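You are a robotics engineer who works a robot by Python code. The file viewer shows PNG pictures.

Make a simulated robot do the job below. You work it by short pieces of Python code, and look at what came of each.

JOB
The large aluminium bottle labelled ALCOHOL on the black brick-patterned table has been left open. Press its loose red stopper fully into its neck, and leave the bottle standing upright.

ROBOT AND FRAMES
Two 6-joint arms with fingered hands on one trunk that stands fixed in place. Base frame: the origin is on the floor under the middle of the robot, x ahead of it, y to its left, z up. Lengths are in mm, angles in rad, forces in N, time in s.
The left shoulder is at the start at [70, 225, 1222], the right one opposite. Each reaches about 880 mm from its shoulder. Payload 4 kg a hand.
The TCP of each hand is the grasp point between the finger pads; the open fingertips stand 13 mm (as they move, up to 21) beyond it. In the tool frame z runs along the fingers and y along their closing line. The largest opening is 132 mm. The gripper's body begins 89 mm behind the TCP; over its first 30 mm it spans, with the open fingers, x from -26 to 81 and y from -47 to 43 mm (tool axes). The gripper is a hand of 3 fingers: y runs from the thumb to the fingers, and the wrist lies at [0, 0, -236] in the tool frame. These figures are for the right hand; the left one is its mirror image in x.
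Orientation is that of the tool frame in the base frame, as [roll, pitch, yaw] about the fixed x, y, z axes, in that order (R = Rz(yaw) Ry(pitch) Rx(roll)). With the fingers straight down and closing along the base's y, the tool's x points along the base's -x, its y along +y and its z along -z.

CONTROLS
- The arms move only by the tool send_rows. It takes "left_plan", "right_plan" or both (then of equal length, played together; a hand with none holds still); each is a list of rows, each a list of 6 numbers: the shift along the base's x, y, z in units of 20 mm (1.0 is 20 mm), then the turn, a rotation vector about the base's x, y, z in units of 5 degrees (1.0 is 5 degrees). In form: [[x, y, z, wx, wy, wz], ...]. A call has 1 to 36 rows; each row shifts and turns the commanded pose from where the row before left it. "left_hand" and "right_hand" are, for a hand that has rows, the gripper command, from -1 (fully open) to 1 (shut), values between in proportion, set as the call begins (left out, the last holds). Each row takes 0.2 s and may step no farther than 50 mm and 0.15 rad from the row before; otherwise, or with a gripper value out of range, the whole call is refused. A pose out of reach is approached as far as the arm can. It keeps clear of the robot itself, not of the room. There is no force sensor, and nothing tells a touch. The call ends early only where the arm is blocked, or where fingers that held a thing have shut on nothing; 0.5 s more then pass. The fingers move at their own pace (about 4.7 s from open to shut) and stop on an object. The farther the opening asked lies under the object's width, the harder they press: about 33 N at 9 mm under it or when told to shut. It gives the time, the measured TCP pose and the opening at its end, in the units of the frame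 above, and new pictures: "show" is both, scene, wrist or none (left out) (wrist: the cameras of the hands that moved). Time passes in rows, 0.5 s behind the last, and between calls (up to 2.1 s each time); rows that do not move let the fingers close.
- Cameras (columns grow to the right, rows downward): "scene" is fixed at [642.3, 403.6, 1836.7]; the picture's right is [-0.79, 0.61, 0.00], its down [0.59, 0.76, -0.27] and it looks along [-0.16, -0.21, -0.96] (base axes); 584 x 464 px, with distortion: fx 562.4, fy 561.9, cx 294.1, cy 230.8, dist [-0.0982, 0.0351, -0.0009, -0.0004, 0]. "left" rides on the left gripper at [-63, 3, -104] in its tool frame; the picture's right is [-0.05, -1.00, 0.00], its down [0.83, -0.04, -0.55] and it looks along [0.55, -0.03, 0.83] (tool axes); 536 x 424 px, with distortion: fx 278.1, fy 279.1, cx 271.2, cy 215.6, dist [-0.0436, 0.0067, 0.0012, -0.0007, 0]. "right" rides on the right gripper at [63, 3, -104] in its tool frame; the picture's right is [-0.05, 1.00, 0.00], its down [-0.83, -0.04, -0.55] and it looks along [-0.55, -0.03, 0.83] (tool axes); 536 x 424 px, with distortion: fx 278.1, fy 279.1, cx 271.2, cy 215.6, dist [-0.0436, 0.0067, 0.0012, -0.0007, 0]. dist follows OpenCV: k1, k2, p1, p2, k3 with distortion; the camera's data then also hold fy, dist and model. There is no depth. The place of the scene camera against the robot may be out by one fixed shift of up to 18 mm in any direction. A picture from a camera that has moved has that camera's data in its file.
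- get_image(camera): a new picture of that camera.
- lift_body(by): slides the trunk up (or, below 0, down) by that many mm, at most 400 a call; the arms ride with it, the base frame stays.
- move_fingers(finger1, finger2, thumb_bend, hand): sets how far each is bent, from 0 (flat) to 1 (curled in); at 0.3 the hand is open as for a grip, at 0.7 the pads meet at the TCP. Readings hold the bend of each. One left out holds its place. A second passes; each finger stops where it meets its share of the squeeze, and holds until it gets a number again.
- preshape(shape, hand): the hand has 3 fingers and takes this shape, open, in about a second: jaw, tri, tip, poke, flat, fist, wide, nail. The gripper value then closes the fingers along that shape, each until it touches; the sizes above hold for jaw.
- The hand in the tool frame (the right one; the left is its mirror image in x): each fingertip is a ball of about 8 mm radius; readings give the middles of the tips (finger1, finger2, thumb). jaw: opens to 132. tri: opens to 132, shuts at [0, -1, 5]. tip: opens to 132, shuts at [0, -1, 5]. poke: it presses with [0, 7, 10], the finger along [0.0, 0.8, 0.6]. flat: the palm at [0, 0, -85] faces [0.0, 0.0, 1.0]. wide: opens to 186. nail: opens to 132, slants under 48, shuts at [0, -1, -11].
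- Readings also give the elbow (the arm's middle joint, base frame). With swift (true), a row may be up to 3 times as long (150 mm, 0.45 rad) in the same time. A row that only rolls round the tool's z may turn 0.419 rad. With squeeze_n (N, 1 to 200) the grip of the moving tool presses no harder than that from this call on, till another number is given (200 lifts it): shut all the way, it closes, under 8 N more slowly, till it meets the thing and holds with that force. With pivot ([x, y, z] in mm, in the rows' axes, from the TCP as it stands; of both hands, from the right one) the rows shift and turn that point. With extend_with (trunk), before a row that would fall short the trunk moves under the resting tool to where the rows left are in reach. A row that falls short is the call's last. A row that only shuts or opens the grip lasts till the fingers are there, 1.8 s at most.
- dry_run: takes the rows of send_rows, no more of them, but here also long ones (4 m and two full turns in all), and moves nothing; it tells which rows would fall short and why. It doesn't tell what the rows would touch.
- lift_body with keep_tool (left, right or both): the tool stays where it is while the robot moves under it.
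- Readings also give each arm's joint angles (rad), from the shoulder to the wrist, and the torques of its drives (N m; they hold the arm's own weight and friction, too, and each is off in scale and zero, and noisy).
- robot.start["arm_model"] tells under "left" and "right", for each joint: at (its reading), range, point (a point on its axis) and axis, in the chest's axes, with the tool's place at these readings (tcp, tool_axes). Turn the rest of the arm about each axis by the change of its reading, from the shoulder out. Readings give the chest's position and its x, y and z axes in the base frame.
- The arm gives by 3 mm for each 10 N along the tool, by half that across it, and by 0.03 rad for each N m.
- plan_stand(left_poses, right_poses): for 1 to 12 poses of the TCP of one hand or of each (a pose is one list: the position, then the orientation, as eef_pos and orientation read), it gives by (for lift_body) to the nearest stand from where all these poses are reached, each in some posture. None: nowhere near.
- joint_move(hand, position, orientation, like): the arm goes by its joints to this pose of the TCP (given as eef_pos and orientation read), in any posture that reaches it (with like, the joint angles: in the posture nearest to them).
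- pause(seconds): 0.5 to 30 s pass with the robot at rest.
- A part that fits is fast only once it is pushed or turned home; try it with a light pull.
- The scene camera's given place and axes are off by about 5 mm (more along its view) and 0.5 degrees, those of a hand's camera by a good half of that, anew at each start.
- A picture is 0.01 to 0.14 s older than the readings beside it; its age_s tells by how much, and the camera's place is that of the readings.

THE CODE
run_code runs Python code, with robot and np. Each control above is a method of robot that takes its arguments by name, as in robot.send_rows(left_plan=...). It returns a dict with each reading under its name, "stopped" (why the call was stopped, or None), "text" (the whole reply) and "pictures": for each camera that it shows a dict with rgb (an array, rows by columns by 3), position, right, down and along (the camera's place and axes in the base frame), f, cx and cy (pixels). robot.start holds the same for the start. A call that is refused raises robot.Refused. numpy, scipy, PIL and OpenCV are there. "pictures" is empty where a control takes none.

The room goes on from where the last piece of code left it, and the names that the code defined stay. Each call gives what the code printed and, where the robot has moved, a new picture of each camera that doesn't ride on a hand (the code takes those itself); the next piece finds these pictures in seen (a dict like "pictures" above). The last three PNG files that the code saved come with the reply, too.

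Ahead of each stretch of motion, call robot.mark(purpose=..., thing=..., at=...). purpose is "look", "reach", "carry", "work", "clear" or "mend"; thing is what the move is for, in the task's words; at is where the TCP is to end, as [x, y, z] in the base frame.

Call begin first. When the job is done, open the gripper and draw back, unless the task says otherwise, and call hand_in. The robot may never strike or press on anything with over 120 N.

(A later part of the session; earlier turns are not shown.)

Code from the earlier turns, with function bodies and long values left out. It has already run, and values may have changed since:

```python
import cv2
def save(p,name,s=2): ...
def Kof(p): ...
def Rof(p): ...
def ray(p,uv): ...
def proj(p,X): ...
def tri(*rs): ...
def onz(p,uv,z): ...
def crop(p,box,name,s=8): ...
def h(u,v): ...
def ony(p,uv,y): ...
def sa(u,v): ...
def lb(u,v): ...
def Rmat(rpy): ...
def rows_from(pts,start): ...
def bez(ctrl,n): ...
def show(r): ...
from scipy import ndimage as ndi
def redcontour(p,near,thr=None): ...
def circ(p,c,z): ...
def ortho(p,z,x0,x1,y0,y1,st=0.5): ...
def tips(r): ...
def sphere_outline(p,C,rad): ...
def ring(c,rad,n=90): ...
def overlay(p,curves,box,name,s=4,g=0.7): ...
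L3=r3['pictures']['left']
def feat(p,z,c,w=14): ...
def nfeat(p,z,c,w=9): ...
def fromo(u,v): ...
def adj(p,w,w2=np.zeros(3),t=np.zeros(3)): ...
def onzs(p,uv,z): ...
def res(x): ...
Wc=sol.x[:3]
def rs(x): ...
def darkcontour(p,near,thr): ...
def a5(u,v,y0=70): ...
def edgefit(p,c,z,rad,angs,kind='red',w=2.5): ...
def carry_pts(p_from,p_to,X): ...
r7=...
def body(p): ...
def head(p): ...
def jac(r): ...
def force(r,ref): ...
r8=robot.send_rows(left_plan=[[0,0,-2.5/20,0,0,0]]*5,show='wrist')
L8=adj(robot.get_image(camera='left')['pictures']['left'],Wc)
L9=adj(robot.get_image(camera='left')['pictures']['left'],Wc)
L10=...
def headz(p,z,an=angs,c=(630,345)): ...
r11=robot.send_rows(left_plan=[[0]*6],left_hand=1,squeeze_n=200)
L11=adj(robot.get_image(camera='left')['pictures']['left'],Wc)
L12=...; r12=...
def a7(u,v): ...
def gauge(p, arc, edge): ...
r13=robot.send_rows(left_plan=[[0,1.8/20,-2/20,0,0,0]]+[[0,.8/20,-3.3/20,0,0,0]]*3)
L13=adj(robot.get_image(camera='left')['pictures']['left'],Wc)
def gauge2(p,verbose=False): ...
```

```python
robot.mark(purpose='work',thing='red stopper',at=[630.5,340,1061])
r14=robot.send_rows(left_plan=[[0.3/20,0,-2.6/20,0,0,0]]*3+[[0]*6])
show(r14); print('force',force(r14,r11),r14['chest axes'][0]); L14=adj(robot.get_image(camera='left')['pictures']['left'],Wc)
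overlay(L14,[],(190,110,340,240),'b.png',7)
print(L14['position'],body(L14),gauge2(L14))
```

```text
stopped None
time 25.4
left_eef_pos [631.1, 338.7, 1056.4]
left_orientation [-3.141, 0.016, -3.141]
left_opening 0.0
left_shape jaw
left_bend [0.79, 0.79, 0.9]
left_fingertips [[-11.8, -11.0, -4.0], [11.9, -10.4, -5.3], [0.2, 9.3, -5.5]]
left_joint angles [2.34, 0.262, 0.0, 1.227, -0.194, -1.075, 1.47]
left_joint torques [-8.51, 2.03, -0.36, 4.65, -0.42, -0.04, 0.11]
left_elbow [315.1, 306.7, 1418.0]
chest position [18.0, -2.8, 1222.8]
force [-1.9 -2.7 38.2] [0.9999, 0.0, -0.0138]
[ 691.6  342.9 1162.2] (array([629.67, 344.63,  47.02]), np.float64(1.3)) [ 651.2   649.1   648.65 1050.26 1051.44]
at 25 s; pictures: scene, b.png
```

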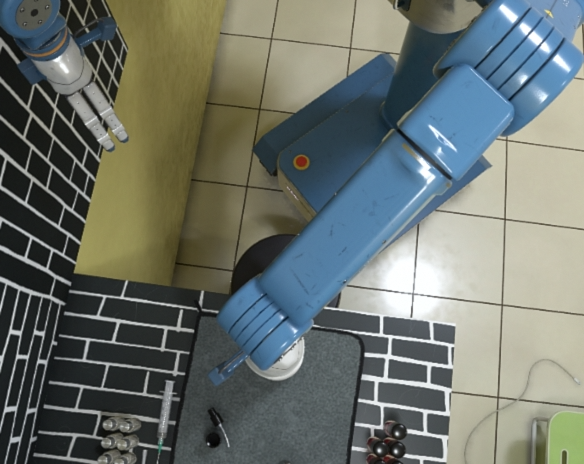

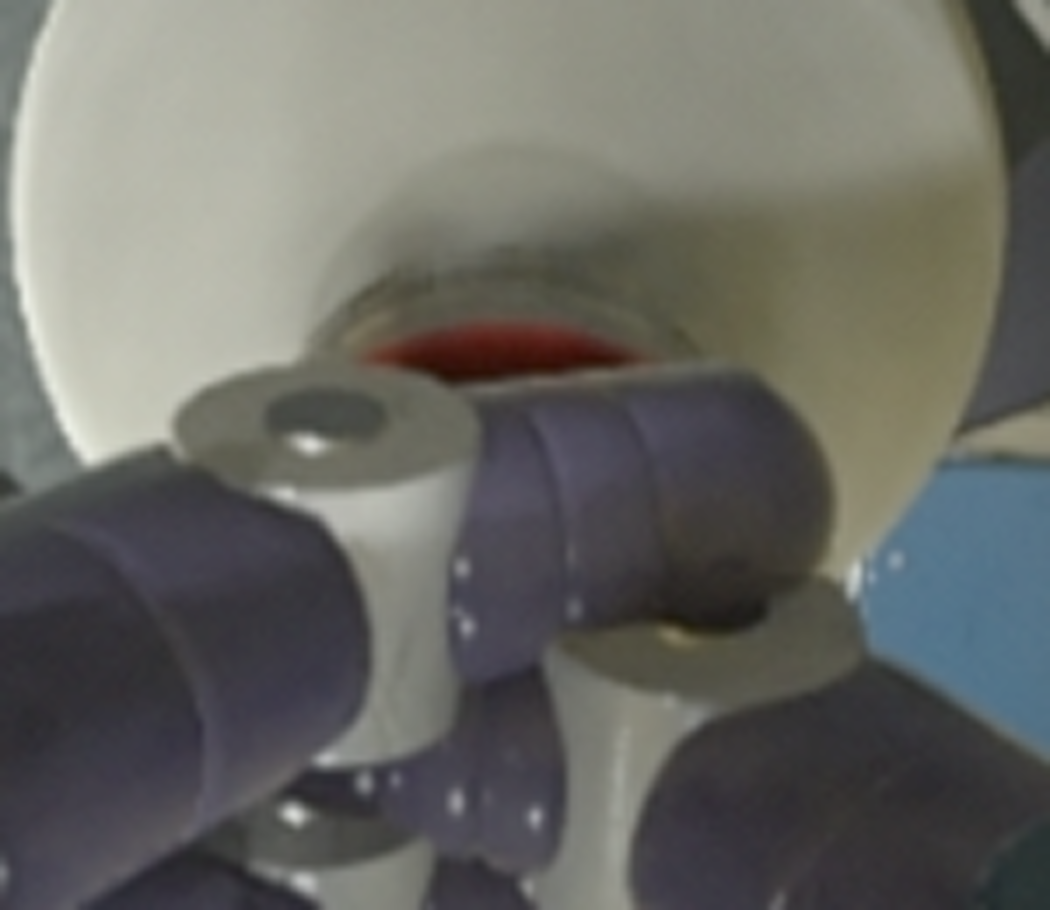

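```python
robot.mark(purpose='work',thing='red stopper',at=[630,339.7,1074])
r15=robot.send_rows(left_plan=[[-.3/20,-0.6/20,7/20,0,0,0],[-.3/20,-0.9/20,7/20,0,0,0],[-.2/20,-1.2/20,7/20,0,0,0],[0,-1.2/20,7/20,0,0,0],[0,0,6/20,0,0,0],[0,0,6/20,0,0,0]])
show(r15); L15=adj(robot.get_image(camera='left')['pictures']['left'],Wc)
r16=robot.send_rows(left_plan=[[0]*6],left_hand=0.3)
show(r16); L16=adj(robot.get_image(camera='left')['pictures']['left'],Wc)
overlay(L10,[],(190,110,340,240),'a.png',7);overlay(L16,[],(190,110,340,240),'b.png',7)
print(gauge2(L15),gauge2(L16))
for p in (L10,L16):
    print(p['position'],body(p))
    for z in (1048,1050,1052): print(z,headz(p,z))
```

```text
stopped None
time 27.2
left_eef_pos [632.1, 338.8, 1073.7]
left_orientation [-3.138, -0.002, 3.14]
left_opening 0.0
left_shape jaw
left_bend [0.76, 0.76, 0.86]
left_fingertips [[-12.1, -5.4, 0.7], [12.5, -5.2, 1.0], [-0.5, 7.6, -2.0]]
left_joint angles [2.379, 0.251, 0.0, 1.225, -0.194, -1.127, 1.477]
left_joint torques [20.31, -1.21, -0.45, -4.45, 0.03, -0.02, 0.15]
left_elbow [308.6, 304.2, 1426.5]
chest position [24.8, -0.4, 1221.7]
stopped None
time 28.8
left_eef_pos [631.9, 338.7, 1073.6]
left_orientation [-3.138, -0.002, 3.14]
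left_opening 48.5
left_shape jaw
left_bend [0.55, 0.55, 0.54]
left_fingertips [[-11.9, 31.7, 5.8], [11.8, 33.5, 5.8], [0.1, -33.0, 2.0]]
left_joint angles [2.377, 0.251, 0.0, 1.225, -0.194, -1.127, 1.477]
left_joint torques [20.63, -1.54, -0.26, -4.42, 0.02, -0.02, 0.16]
left_elbow [308.6, 304.2, 1426.5]
chest position [24.5, -0.6, 1221.7]
[ 652.8   650.35  650.35 1051.26 1051.26] [ 652.75  650.1   650.45 1051.82 1050.85]
[ 693.2  343.6 1178.6] (array([630.21, 345.55,  47.02]), np.float64(1.34))
1048 (array([628.36, 345.58,  19.7 ]), np.float64(0.17))
1050 (array([629.35, 345.55,  19.4 ]), np.float64(0.17))
1052 (array([630.34, 345.53,  19.11]), np.float64(0.17))
[ 695.4  343.  1176.8] (array([631.28, 347.23,  46.68]), np.float64(1.16))
1048 (array([629.73, 347.16,  19.47]), np.float64(0.2))
1050 (array([630.75, 347.08,  19.17]), np.float64(0.19))
1052 (array([631.77, 347.02,  18.88]), np.float64(0.18))
at 29 s; pictures: scene, a.png, b.png
```

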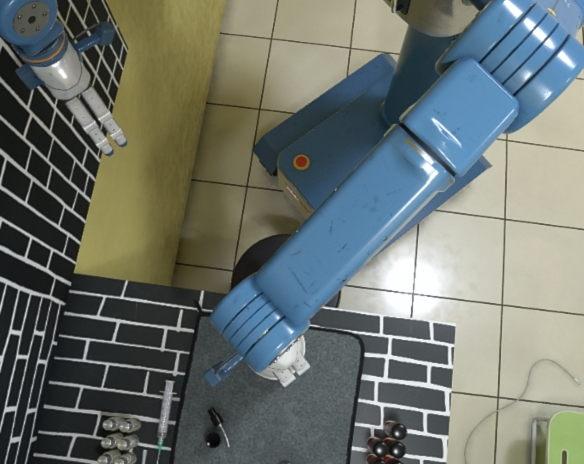

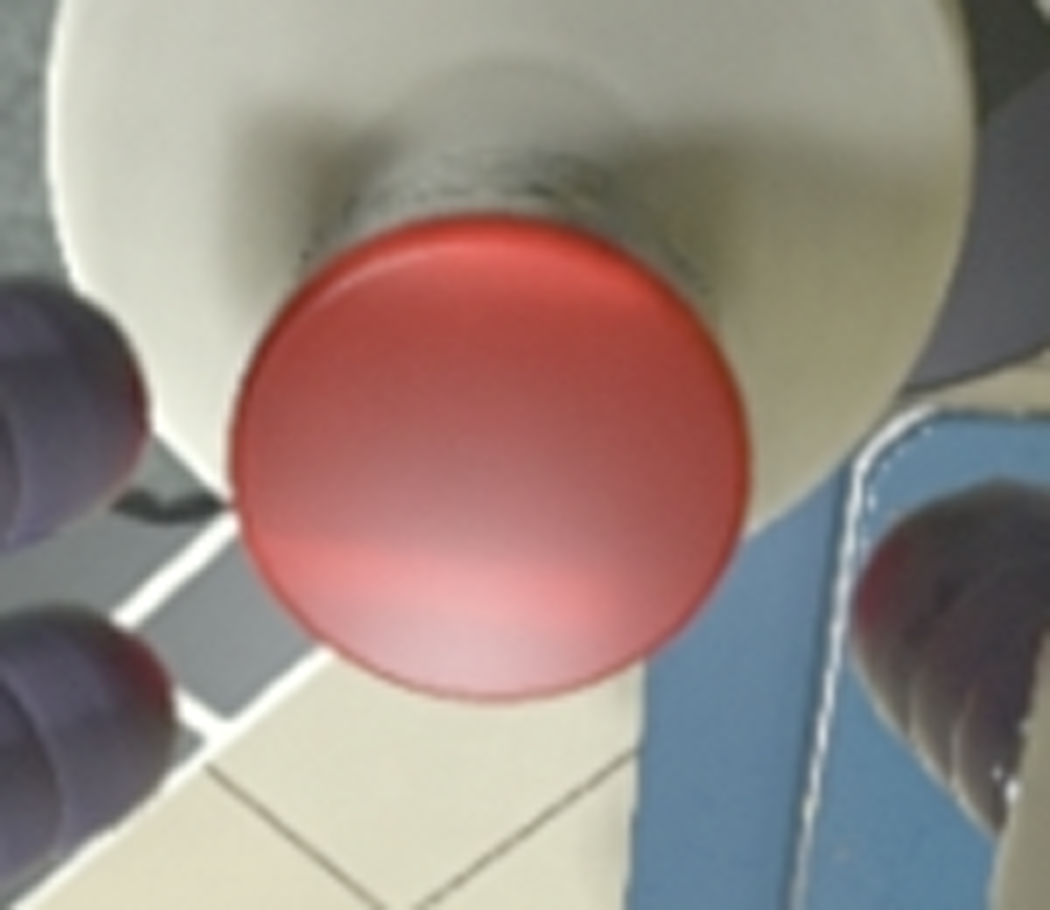

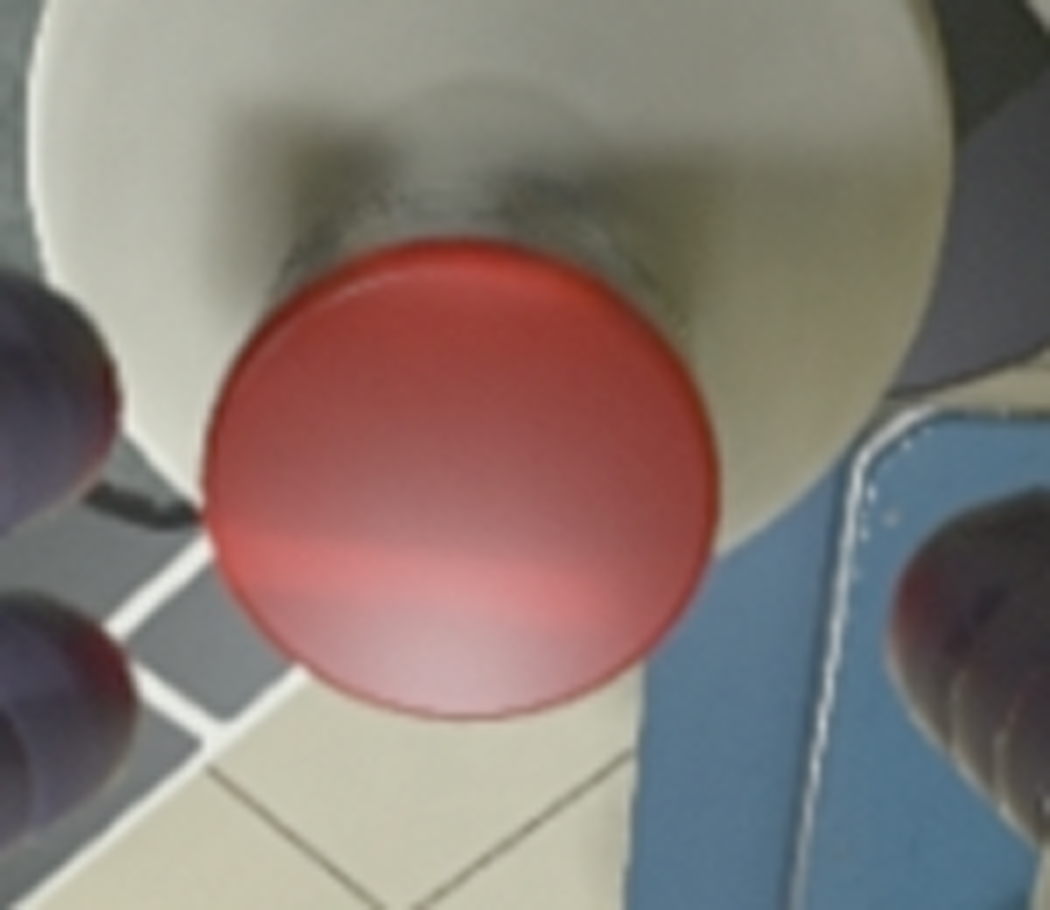

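```python
robot.mark(purpose='work',thing='red stopper',at=[630.9,341.3,1056])
r17=robot.send_rows(left_plan=[[-.7/20,1.8/20,-6/20,0,0,0],[-.4/20,.9/20,-7/20,0,0,0],[0,0,-4.6/20,0,0,0]])
r18=robot.send_rows(left_plan=[[0]*6],left_hand=1,squeeze_n=8)
show(r18); L18=adj(robot.get_image(camera='left')['pictures']['left'],Wc)
print(L18['position'],body(L18),head(L18),gauge2(L18))
overlay(L18,[],(170,30,360,240),'a.png',5)
if 27<r18['left_opening']<37:
    r19=robot.send_rows(left_plan=[[0,0,1.5/20,0,0,0]]*3)
    show(r19); print('force',force(r19,r17)); L19=adj(robot.get_image(camera='left')['pictures']['left'],Wc)
    print(L19['position'],body(L19),head(L19),gauge2(L19))
    overlay(L19,[],(170,30,360,240),'b.png',5)
```

```text
stopped None
time 31.1
left_eef_pos [629.4, 341.5, 1056.1]
left_orientation [-3.138, -0.002, 3.14]
left_opening 32.1
left_shape jaw
left_bend [0.61, 0.61, 0.61]
left_fingertips [[-11.8, 23.6, 4.8], [12.2, 22.8, 4.7], [0.1, -24.4, 3.4]]
left_joint angles [2.36, 0.262, 0.0, 1.251, -0.202, -1.084, 1.477]
left_joint torques [20.75, -1.76, -0.35, -4.37, 0.04, -0.01, 0.14]
left_elbow [313.9, 308.6, 1422.1]
chest position [24.6, -0.5, 1221.7]
[ 692.6  345.1 1159.7] (array([630.07, 346.9 ,  47.09]), np.float64(1.34)) (array([ 629.75,  346.77, 1051.78]), (array([630.36, 346.93,  19.06]), np.float64(0.24))) [ 651.95  648.95  649.55 1052.51 1051.02]
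stopped None
time 31.9
left_eef_pos [629.5, 341.3, 1056.4]
left_orientation [-3.138, -0.003, 3.14]
left_opening 31.1
left_shape jaw
left_bend [0.6, 0.61, 0.61]
left_fingertips [[-11.8, 23.6, 4.8], [12.2, 22.8, 4.7], [0.1, -24.4, 3.4]]
left_joint angles [2.361, 0.262, 0.0, 1.246, -0.202, -1.089, 1.477]
left_joint torques [24.7, -1.52, -0.35, -5.63, 0.07, -0.04, 0.12]
left_elbow [313.9, 308.6, 1422.1]
chest position [25.2, -0.2, 1221.6]
force [ 0.4  0.5 -5.3]
[ 693.4  346.8 1159.7] (array([630.62, 347.89,  46.94]), np.float64(0.84)) (array([ 630.35,  348.16, 1051.89]), (array([631.51, 348.17,  18.92]), np.float64(0.25))) [ 652.55  649.85  650.5  1051.76 1050.13]
at 32 s; pictures: scene, a.png, b.png
```

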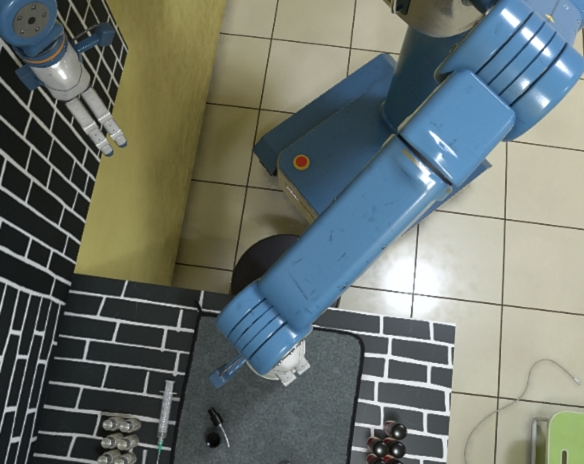

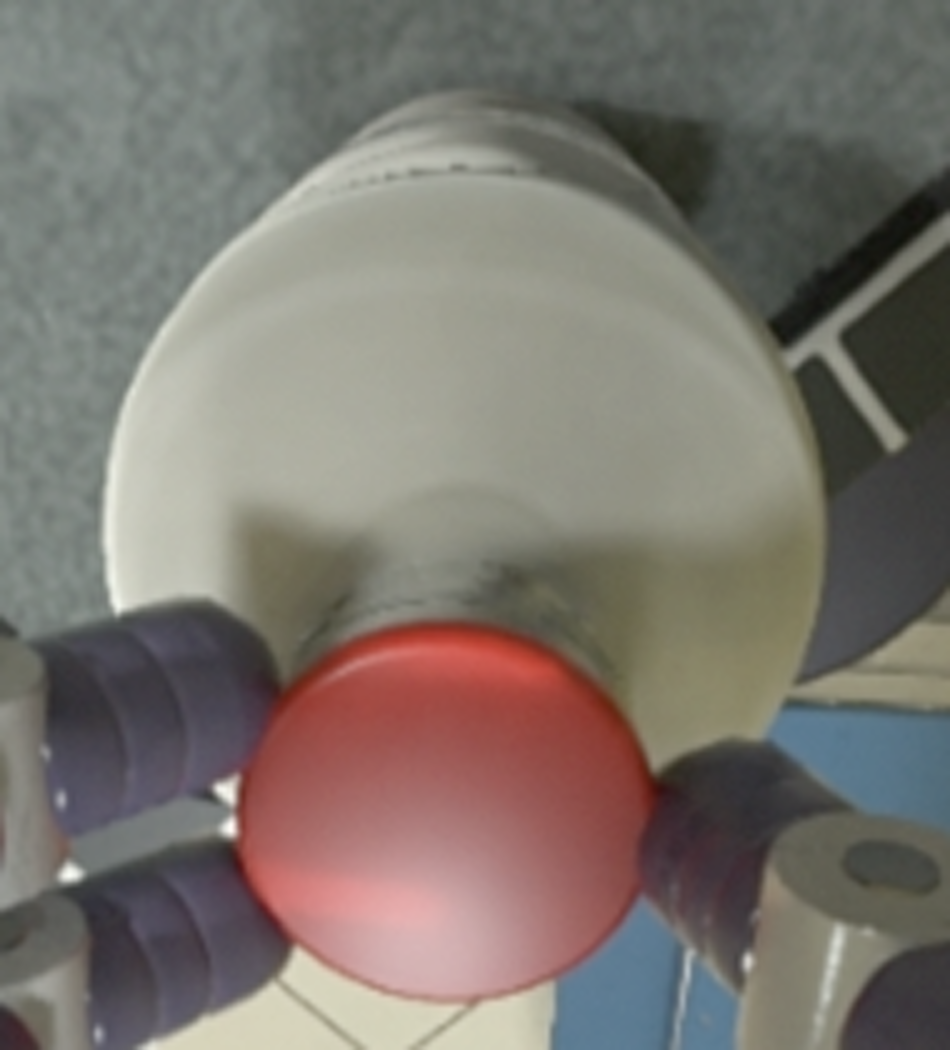

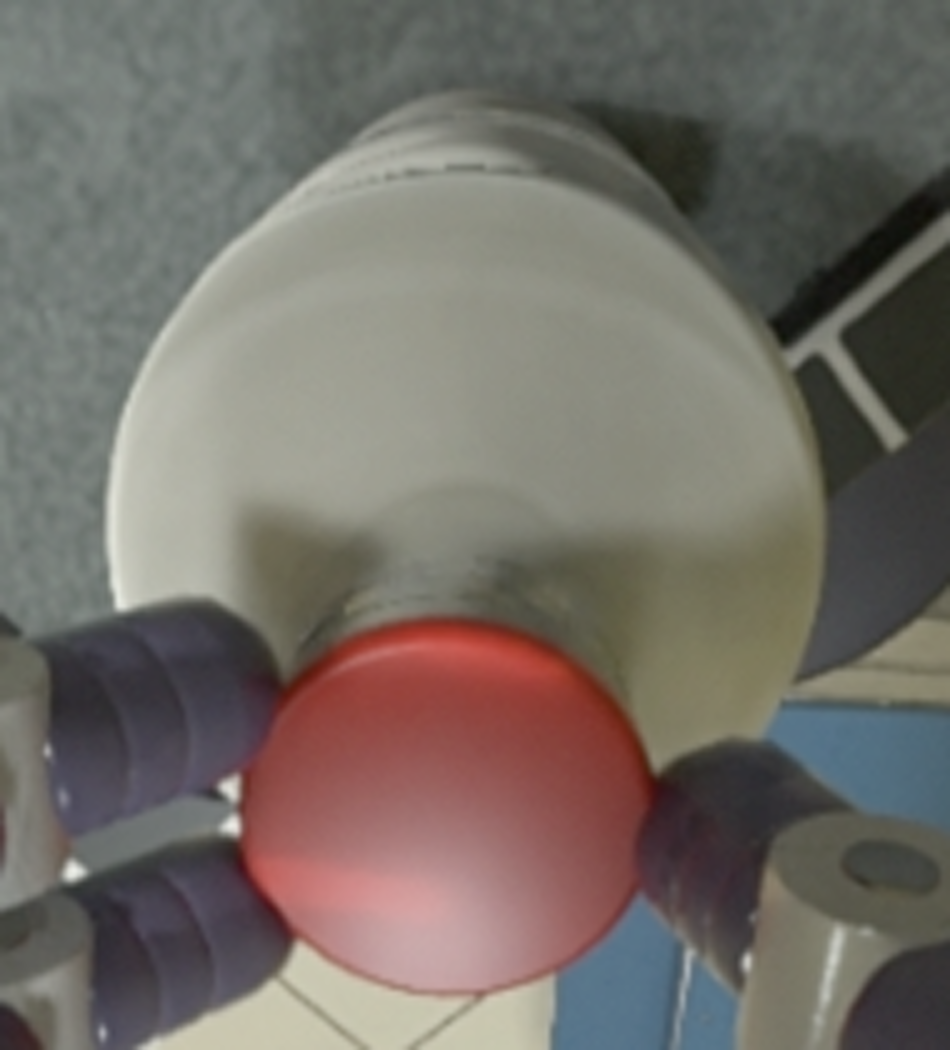

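```python
cur=np.array([629.5,341.4,1056.]); tgt=np.array([585,195,1068.])
n=11; pts=bez([cur,cur+[0,0,70],[610,290,1105],tgt],n)
rows=rows_from(pts,cur); w=np.array([0,0,.5,1,1.3,1.4,1.4,1.3,1,.7,.4]); w=w/w.sum()*25/5
for r_,a in zip(rows,w): r_[3]=float(a)
d=robot.dry_run(left_plan=[[0,0,-4.5/20,0,0,0]]+rows); print(d['text']); print(pts.round())
robot.mark(purpose='clear',thing='red stopper',at=tgt.tolist())
r20=robot.send_rows(left_plan=[[0,0,-4.5/20,0,0,0],[0]*6],left_hand=-1); print(r20['left_opening'])
if 'every row' in d['text'] and r20['left_opening']>42:
    r21=robot.send_rows(left_plan=rows); show(r21)
    L21=adj(robot.get_image(camera='left')['pictures']['left'],Wc); save(L21,'left.png')
    u=proj(L21,[631,347,1048])[0].astype(int);print(u)
    x0,y0=max(u[0]-50,0),max(u[1]-50,0); overlay(L21,[],(x0,y0,x0+110,y0+100),'a.png',9)
```

```text
left hand would fall short: row 11, 12 (row 11: the arm would meet the robot's body; short by 8.0 mm and 0.017 rad; the last pose is in reach with the trunk moved by -150.0 mm; with extend_with the robot looks for a place from which the rows are in reach)
left fingertips at the last pose, as now bent (base frame): [[598.0, 219.0, 1073.0], [574.0, 218.0, 1073.0], [586.0, 175.0, 1054.0]]
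[[ 629.  341. 1064.]
 [ 629.  339. 1077.]
 [ 626.  332. 1092.]
 [ 620.  315. 1102.]
 [ 613.  293. 1101.]
 [ 606.  270. 1095.]
 [ 600.  249. 1088.]
 [ 594.  230. 1081.]
 [ 590.  214. 1075.]
 [ 587.  202. 1071.]
 [ 585.  195. 1068.]]
51.3
at 33 s; pictures: scene
```

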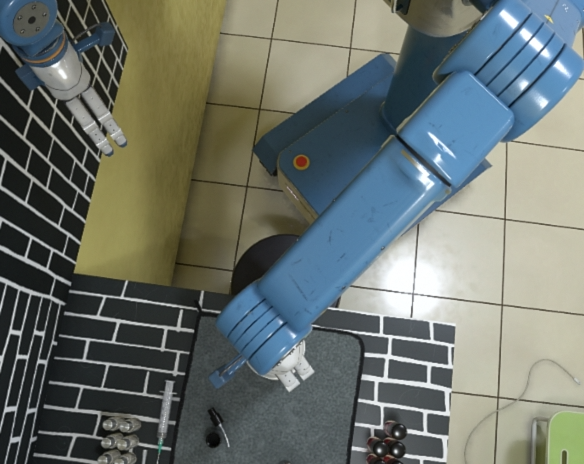

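```python
tgt=np.array([580,215,1062.])
pts=bez([cur,cur+[0,0,70],[610,290,1108],tgt],n)
rows=rows_from(pts,cur); w=w/w.sum()*22/5
for r_,a in zip(rows,w): r_[3]=float(a)
d=robot.dry_run(left_plan=rows); print(d['text'])
if 'every row' in d['text']:
    robot.mark(purpose='clear',thing='red stopper',at=tgt.tolist())
    r21=robot.send_rows(left_plan=rows); show(r21)
    L21=adj(robot.get_image(camera='left')['pictures']['left'],Wc); save(L21,'left.png')
    u=proj(L21,[631,347,1048])[0].astype(int);print(u)
    x0,y0=max(u[0]-50,0),max(u[1]-50,0); overlay(L21,[],(x0,y0,x0+110,y0+100),'a.png',9)
```

```text
every row is in reach
left fingertips at the last pose, as now bent (base frame): [[593.0, 285.0, 1084.0], [569.0, 284.0, 1084.0], [581.0, 149.0, 1029.0]]
stopped None
time 35.9
left_eef_pos [580.7, 215.1, 1060.9]
left_orientation [2.754, -0.003, -3.139]
left_opening 131.4
left_shape jaw
left_bend [0.3, 0.3, 0.3]
left_fingertips [[-11.7, 74.0, 4.2], [11.8, 74.6, 4.2], [-0.6, -74.2, 4.0]]
left_joint angles [2.492, -0.276, 0.0, 1.534, -0.197, -0.998, 1.854]
left_joint torques [18.42, 4.43, -0.34, -4.15, -0.24, -0.16, 0.12]
left_elbow [277.8, 135.1, 1452.5]
chest position [24.5, -0.7, 1221.7]
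[55 49]
at 36 s; pictures: scene, left.png, a.png
```

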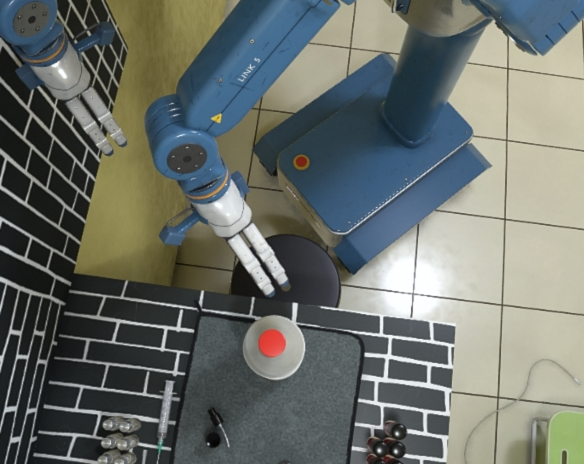

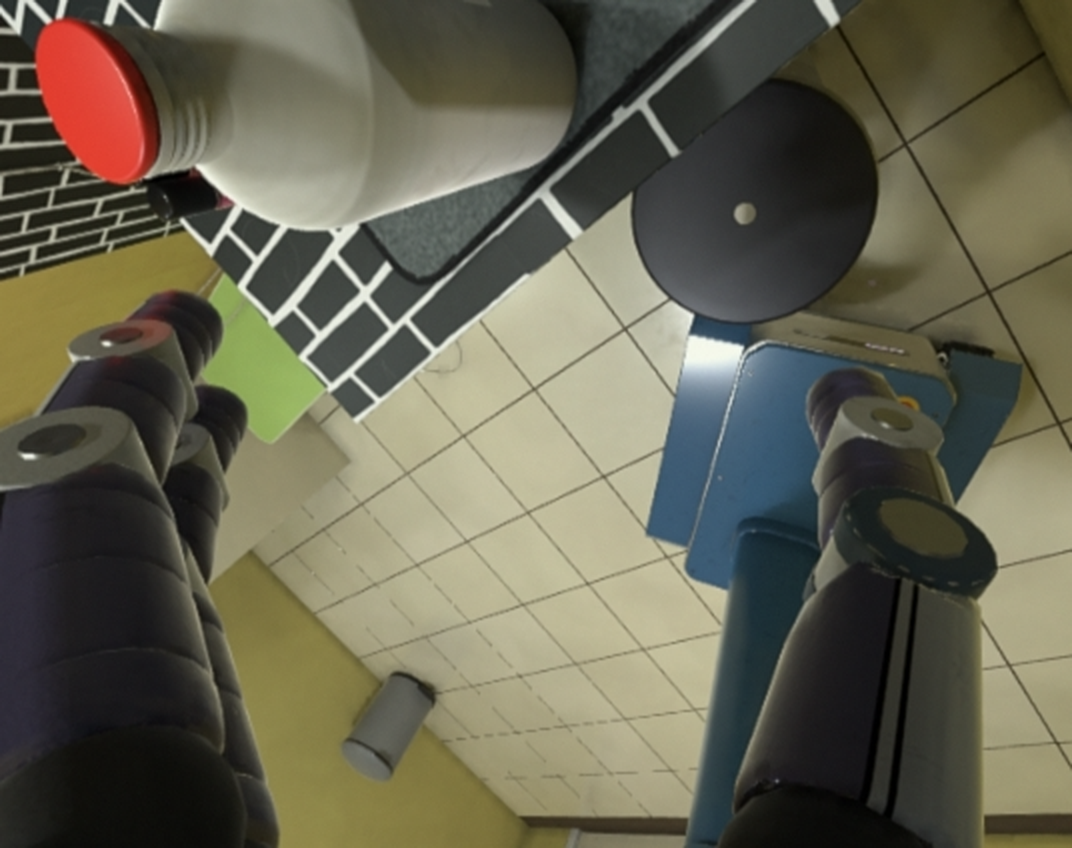

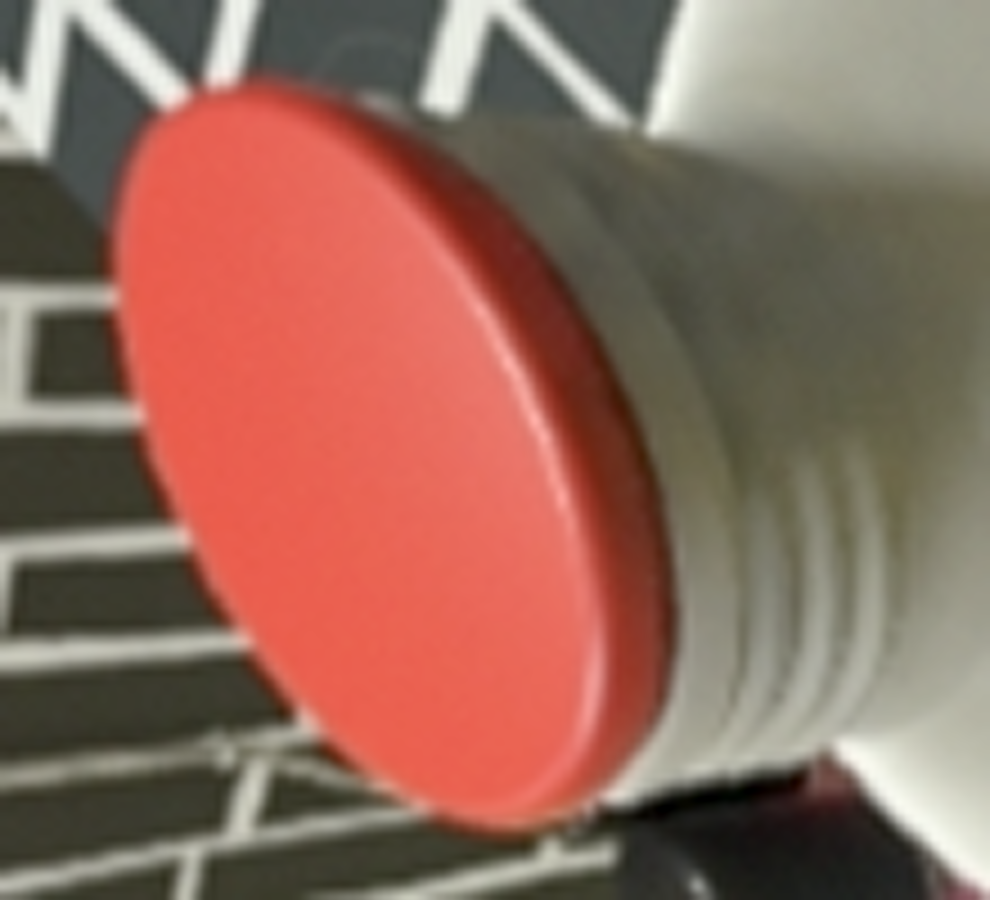

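Request:
hand_in()

```text
Handed in.
```

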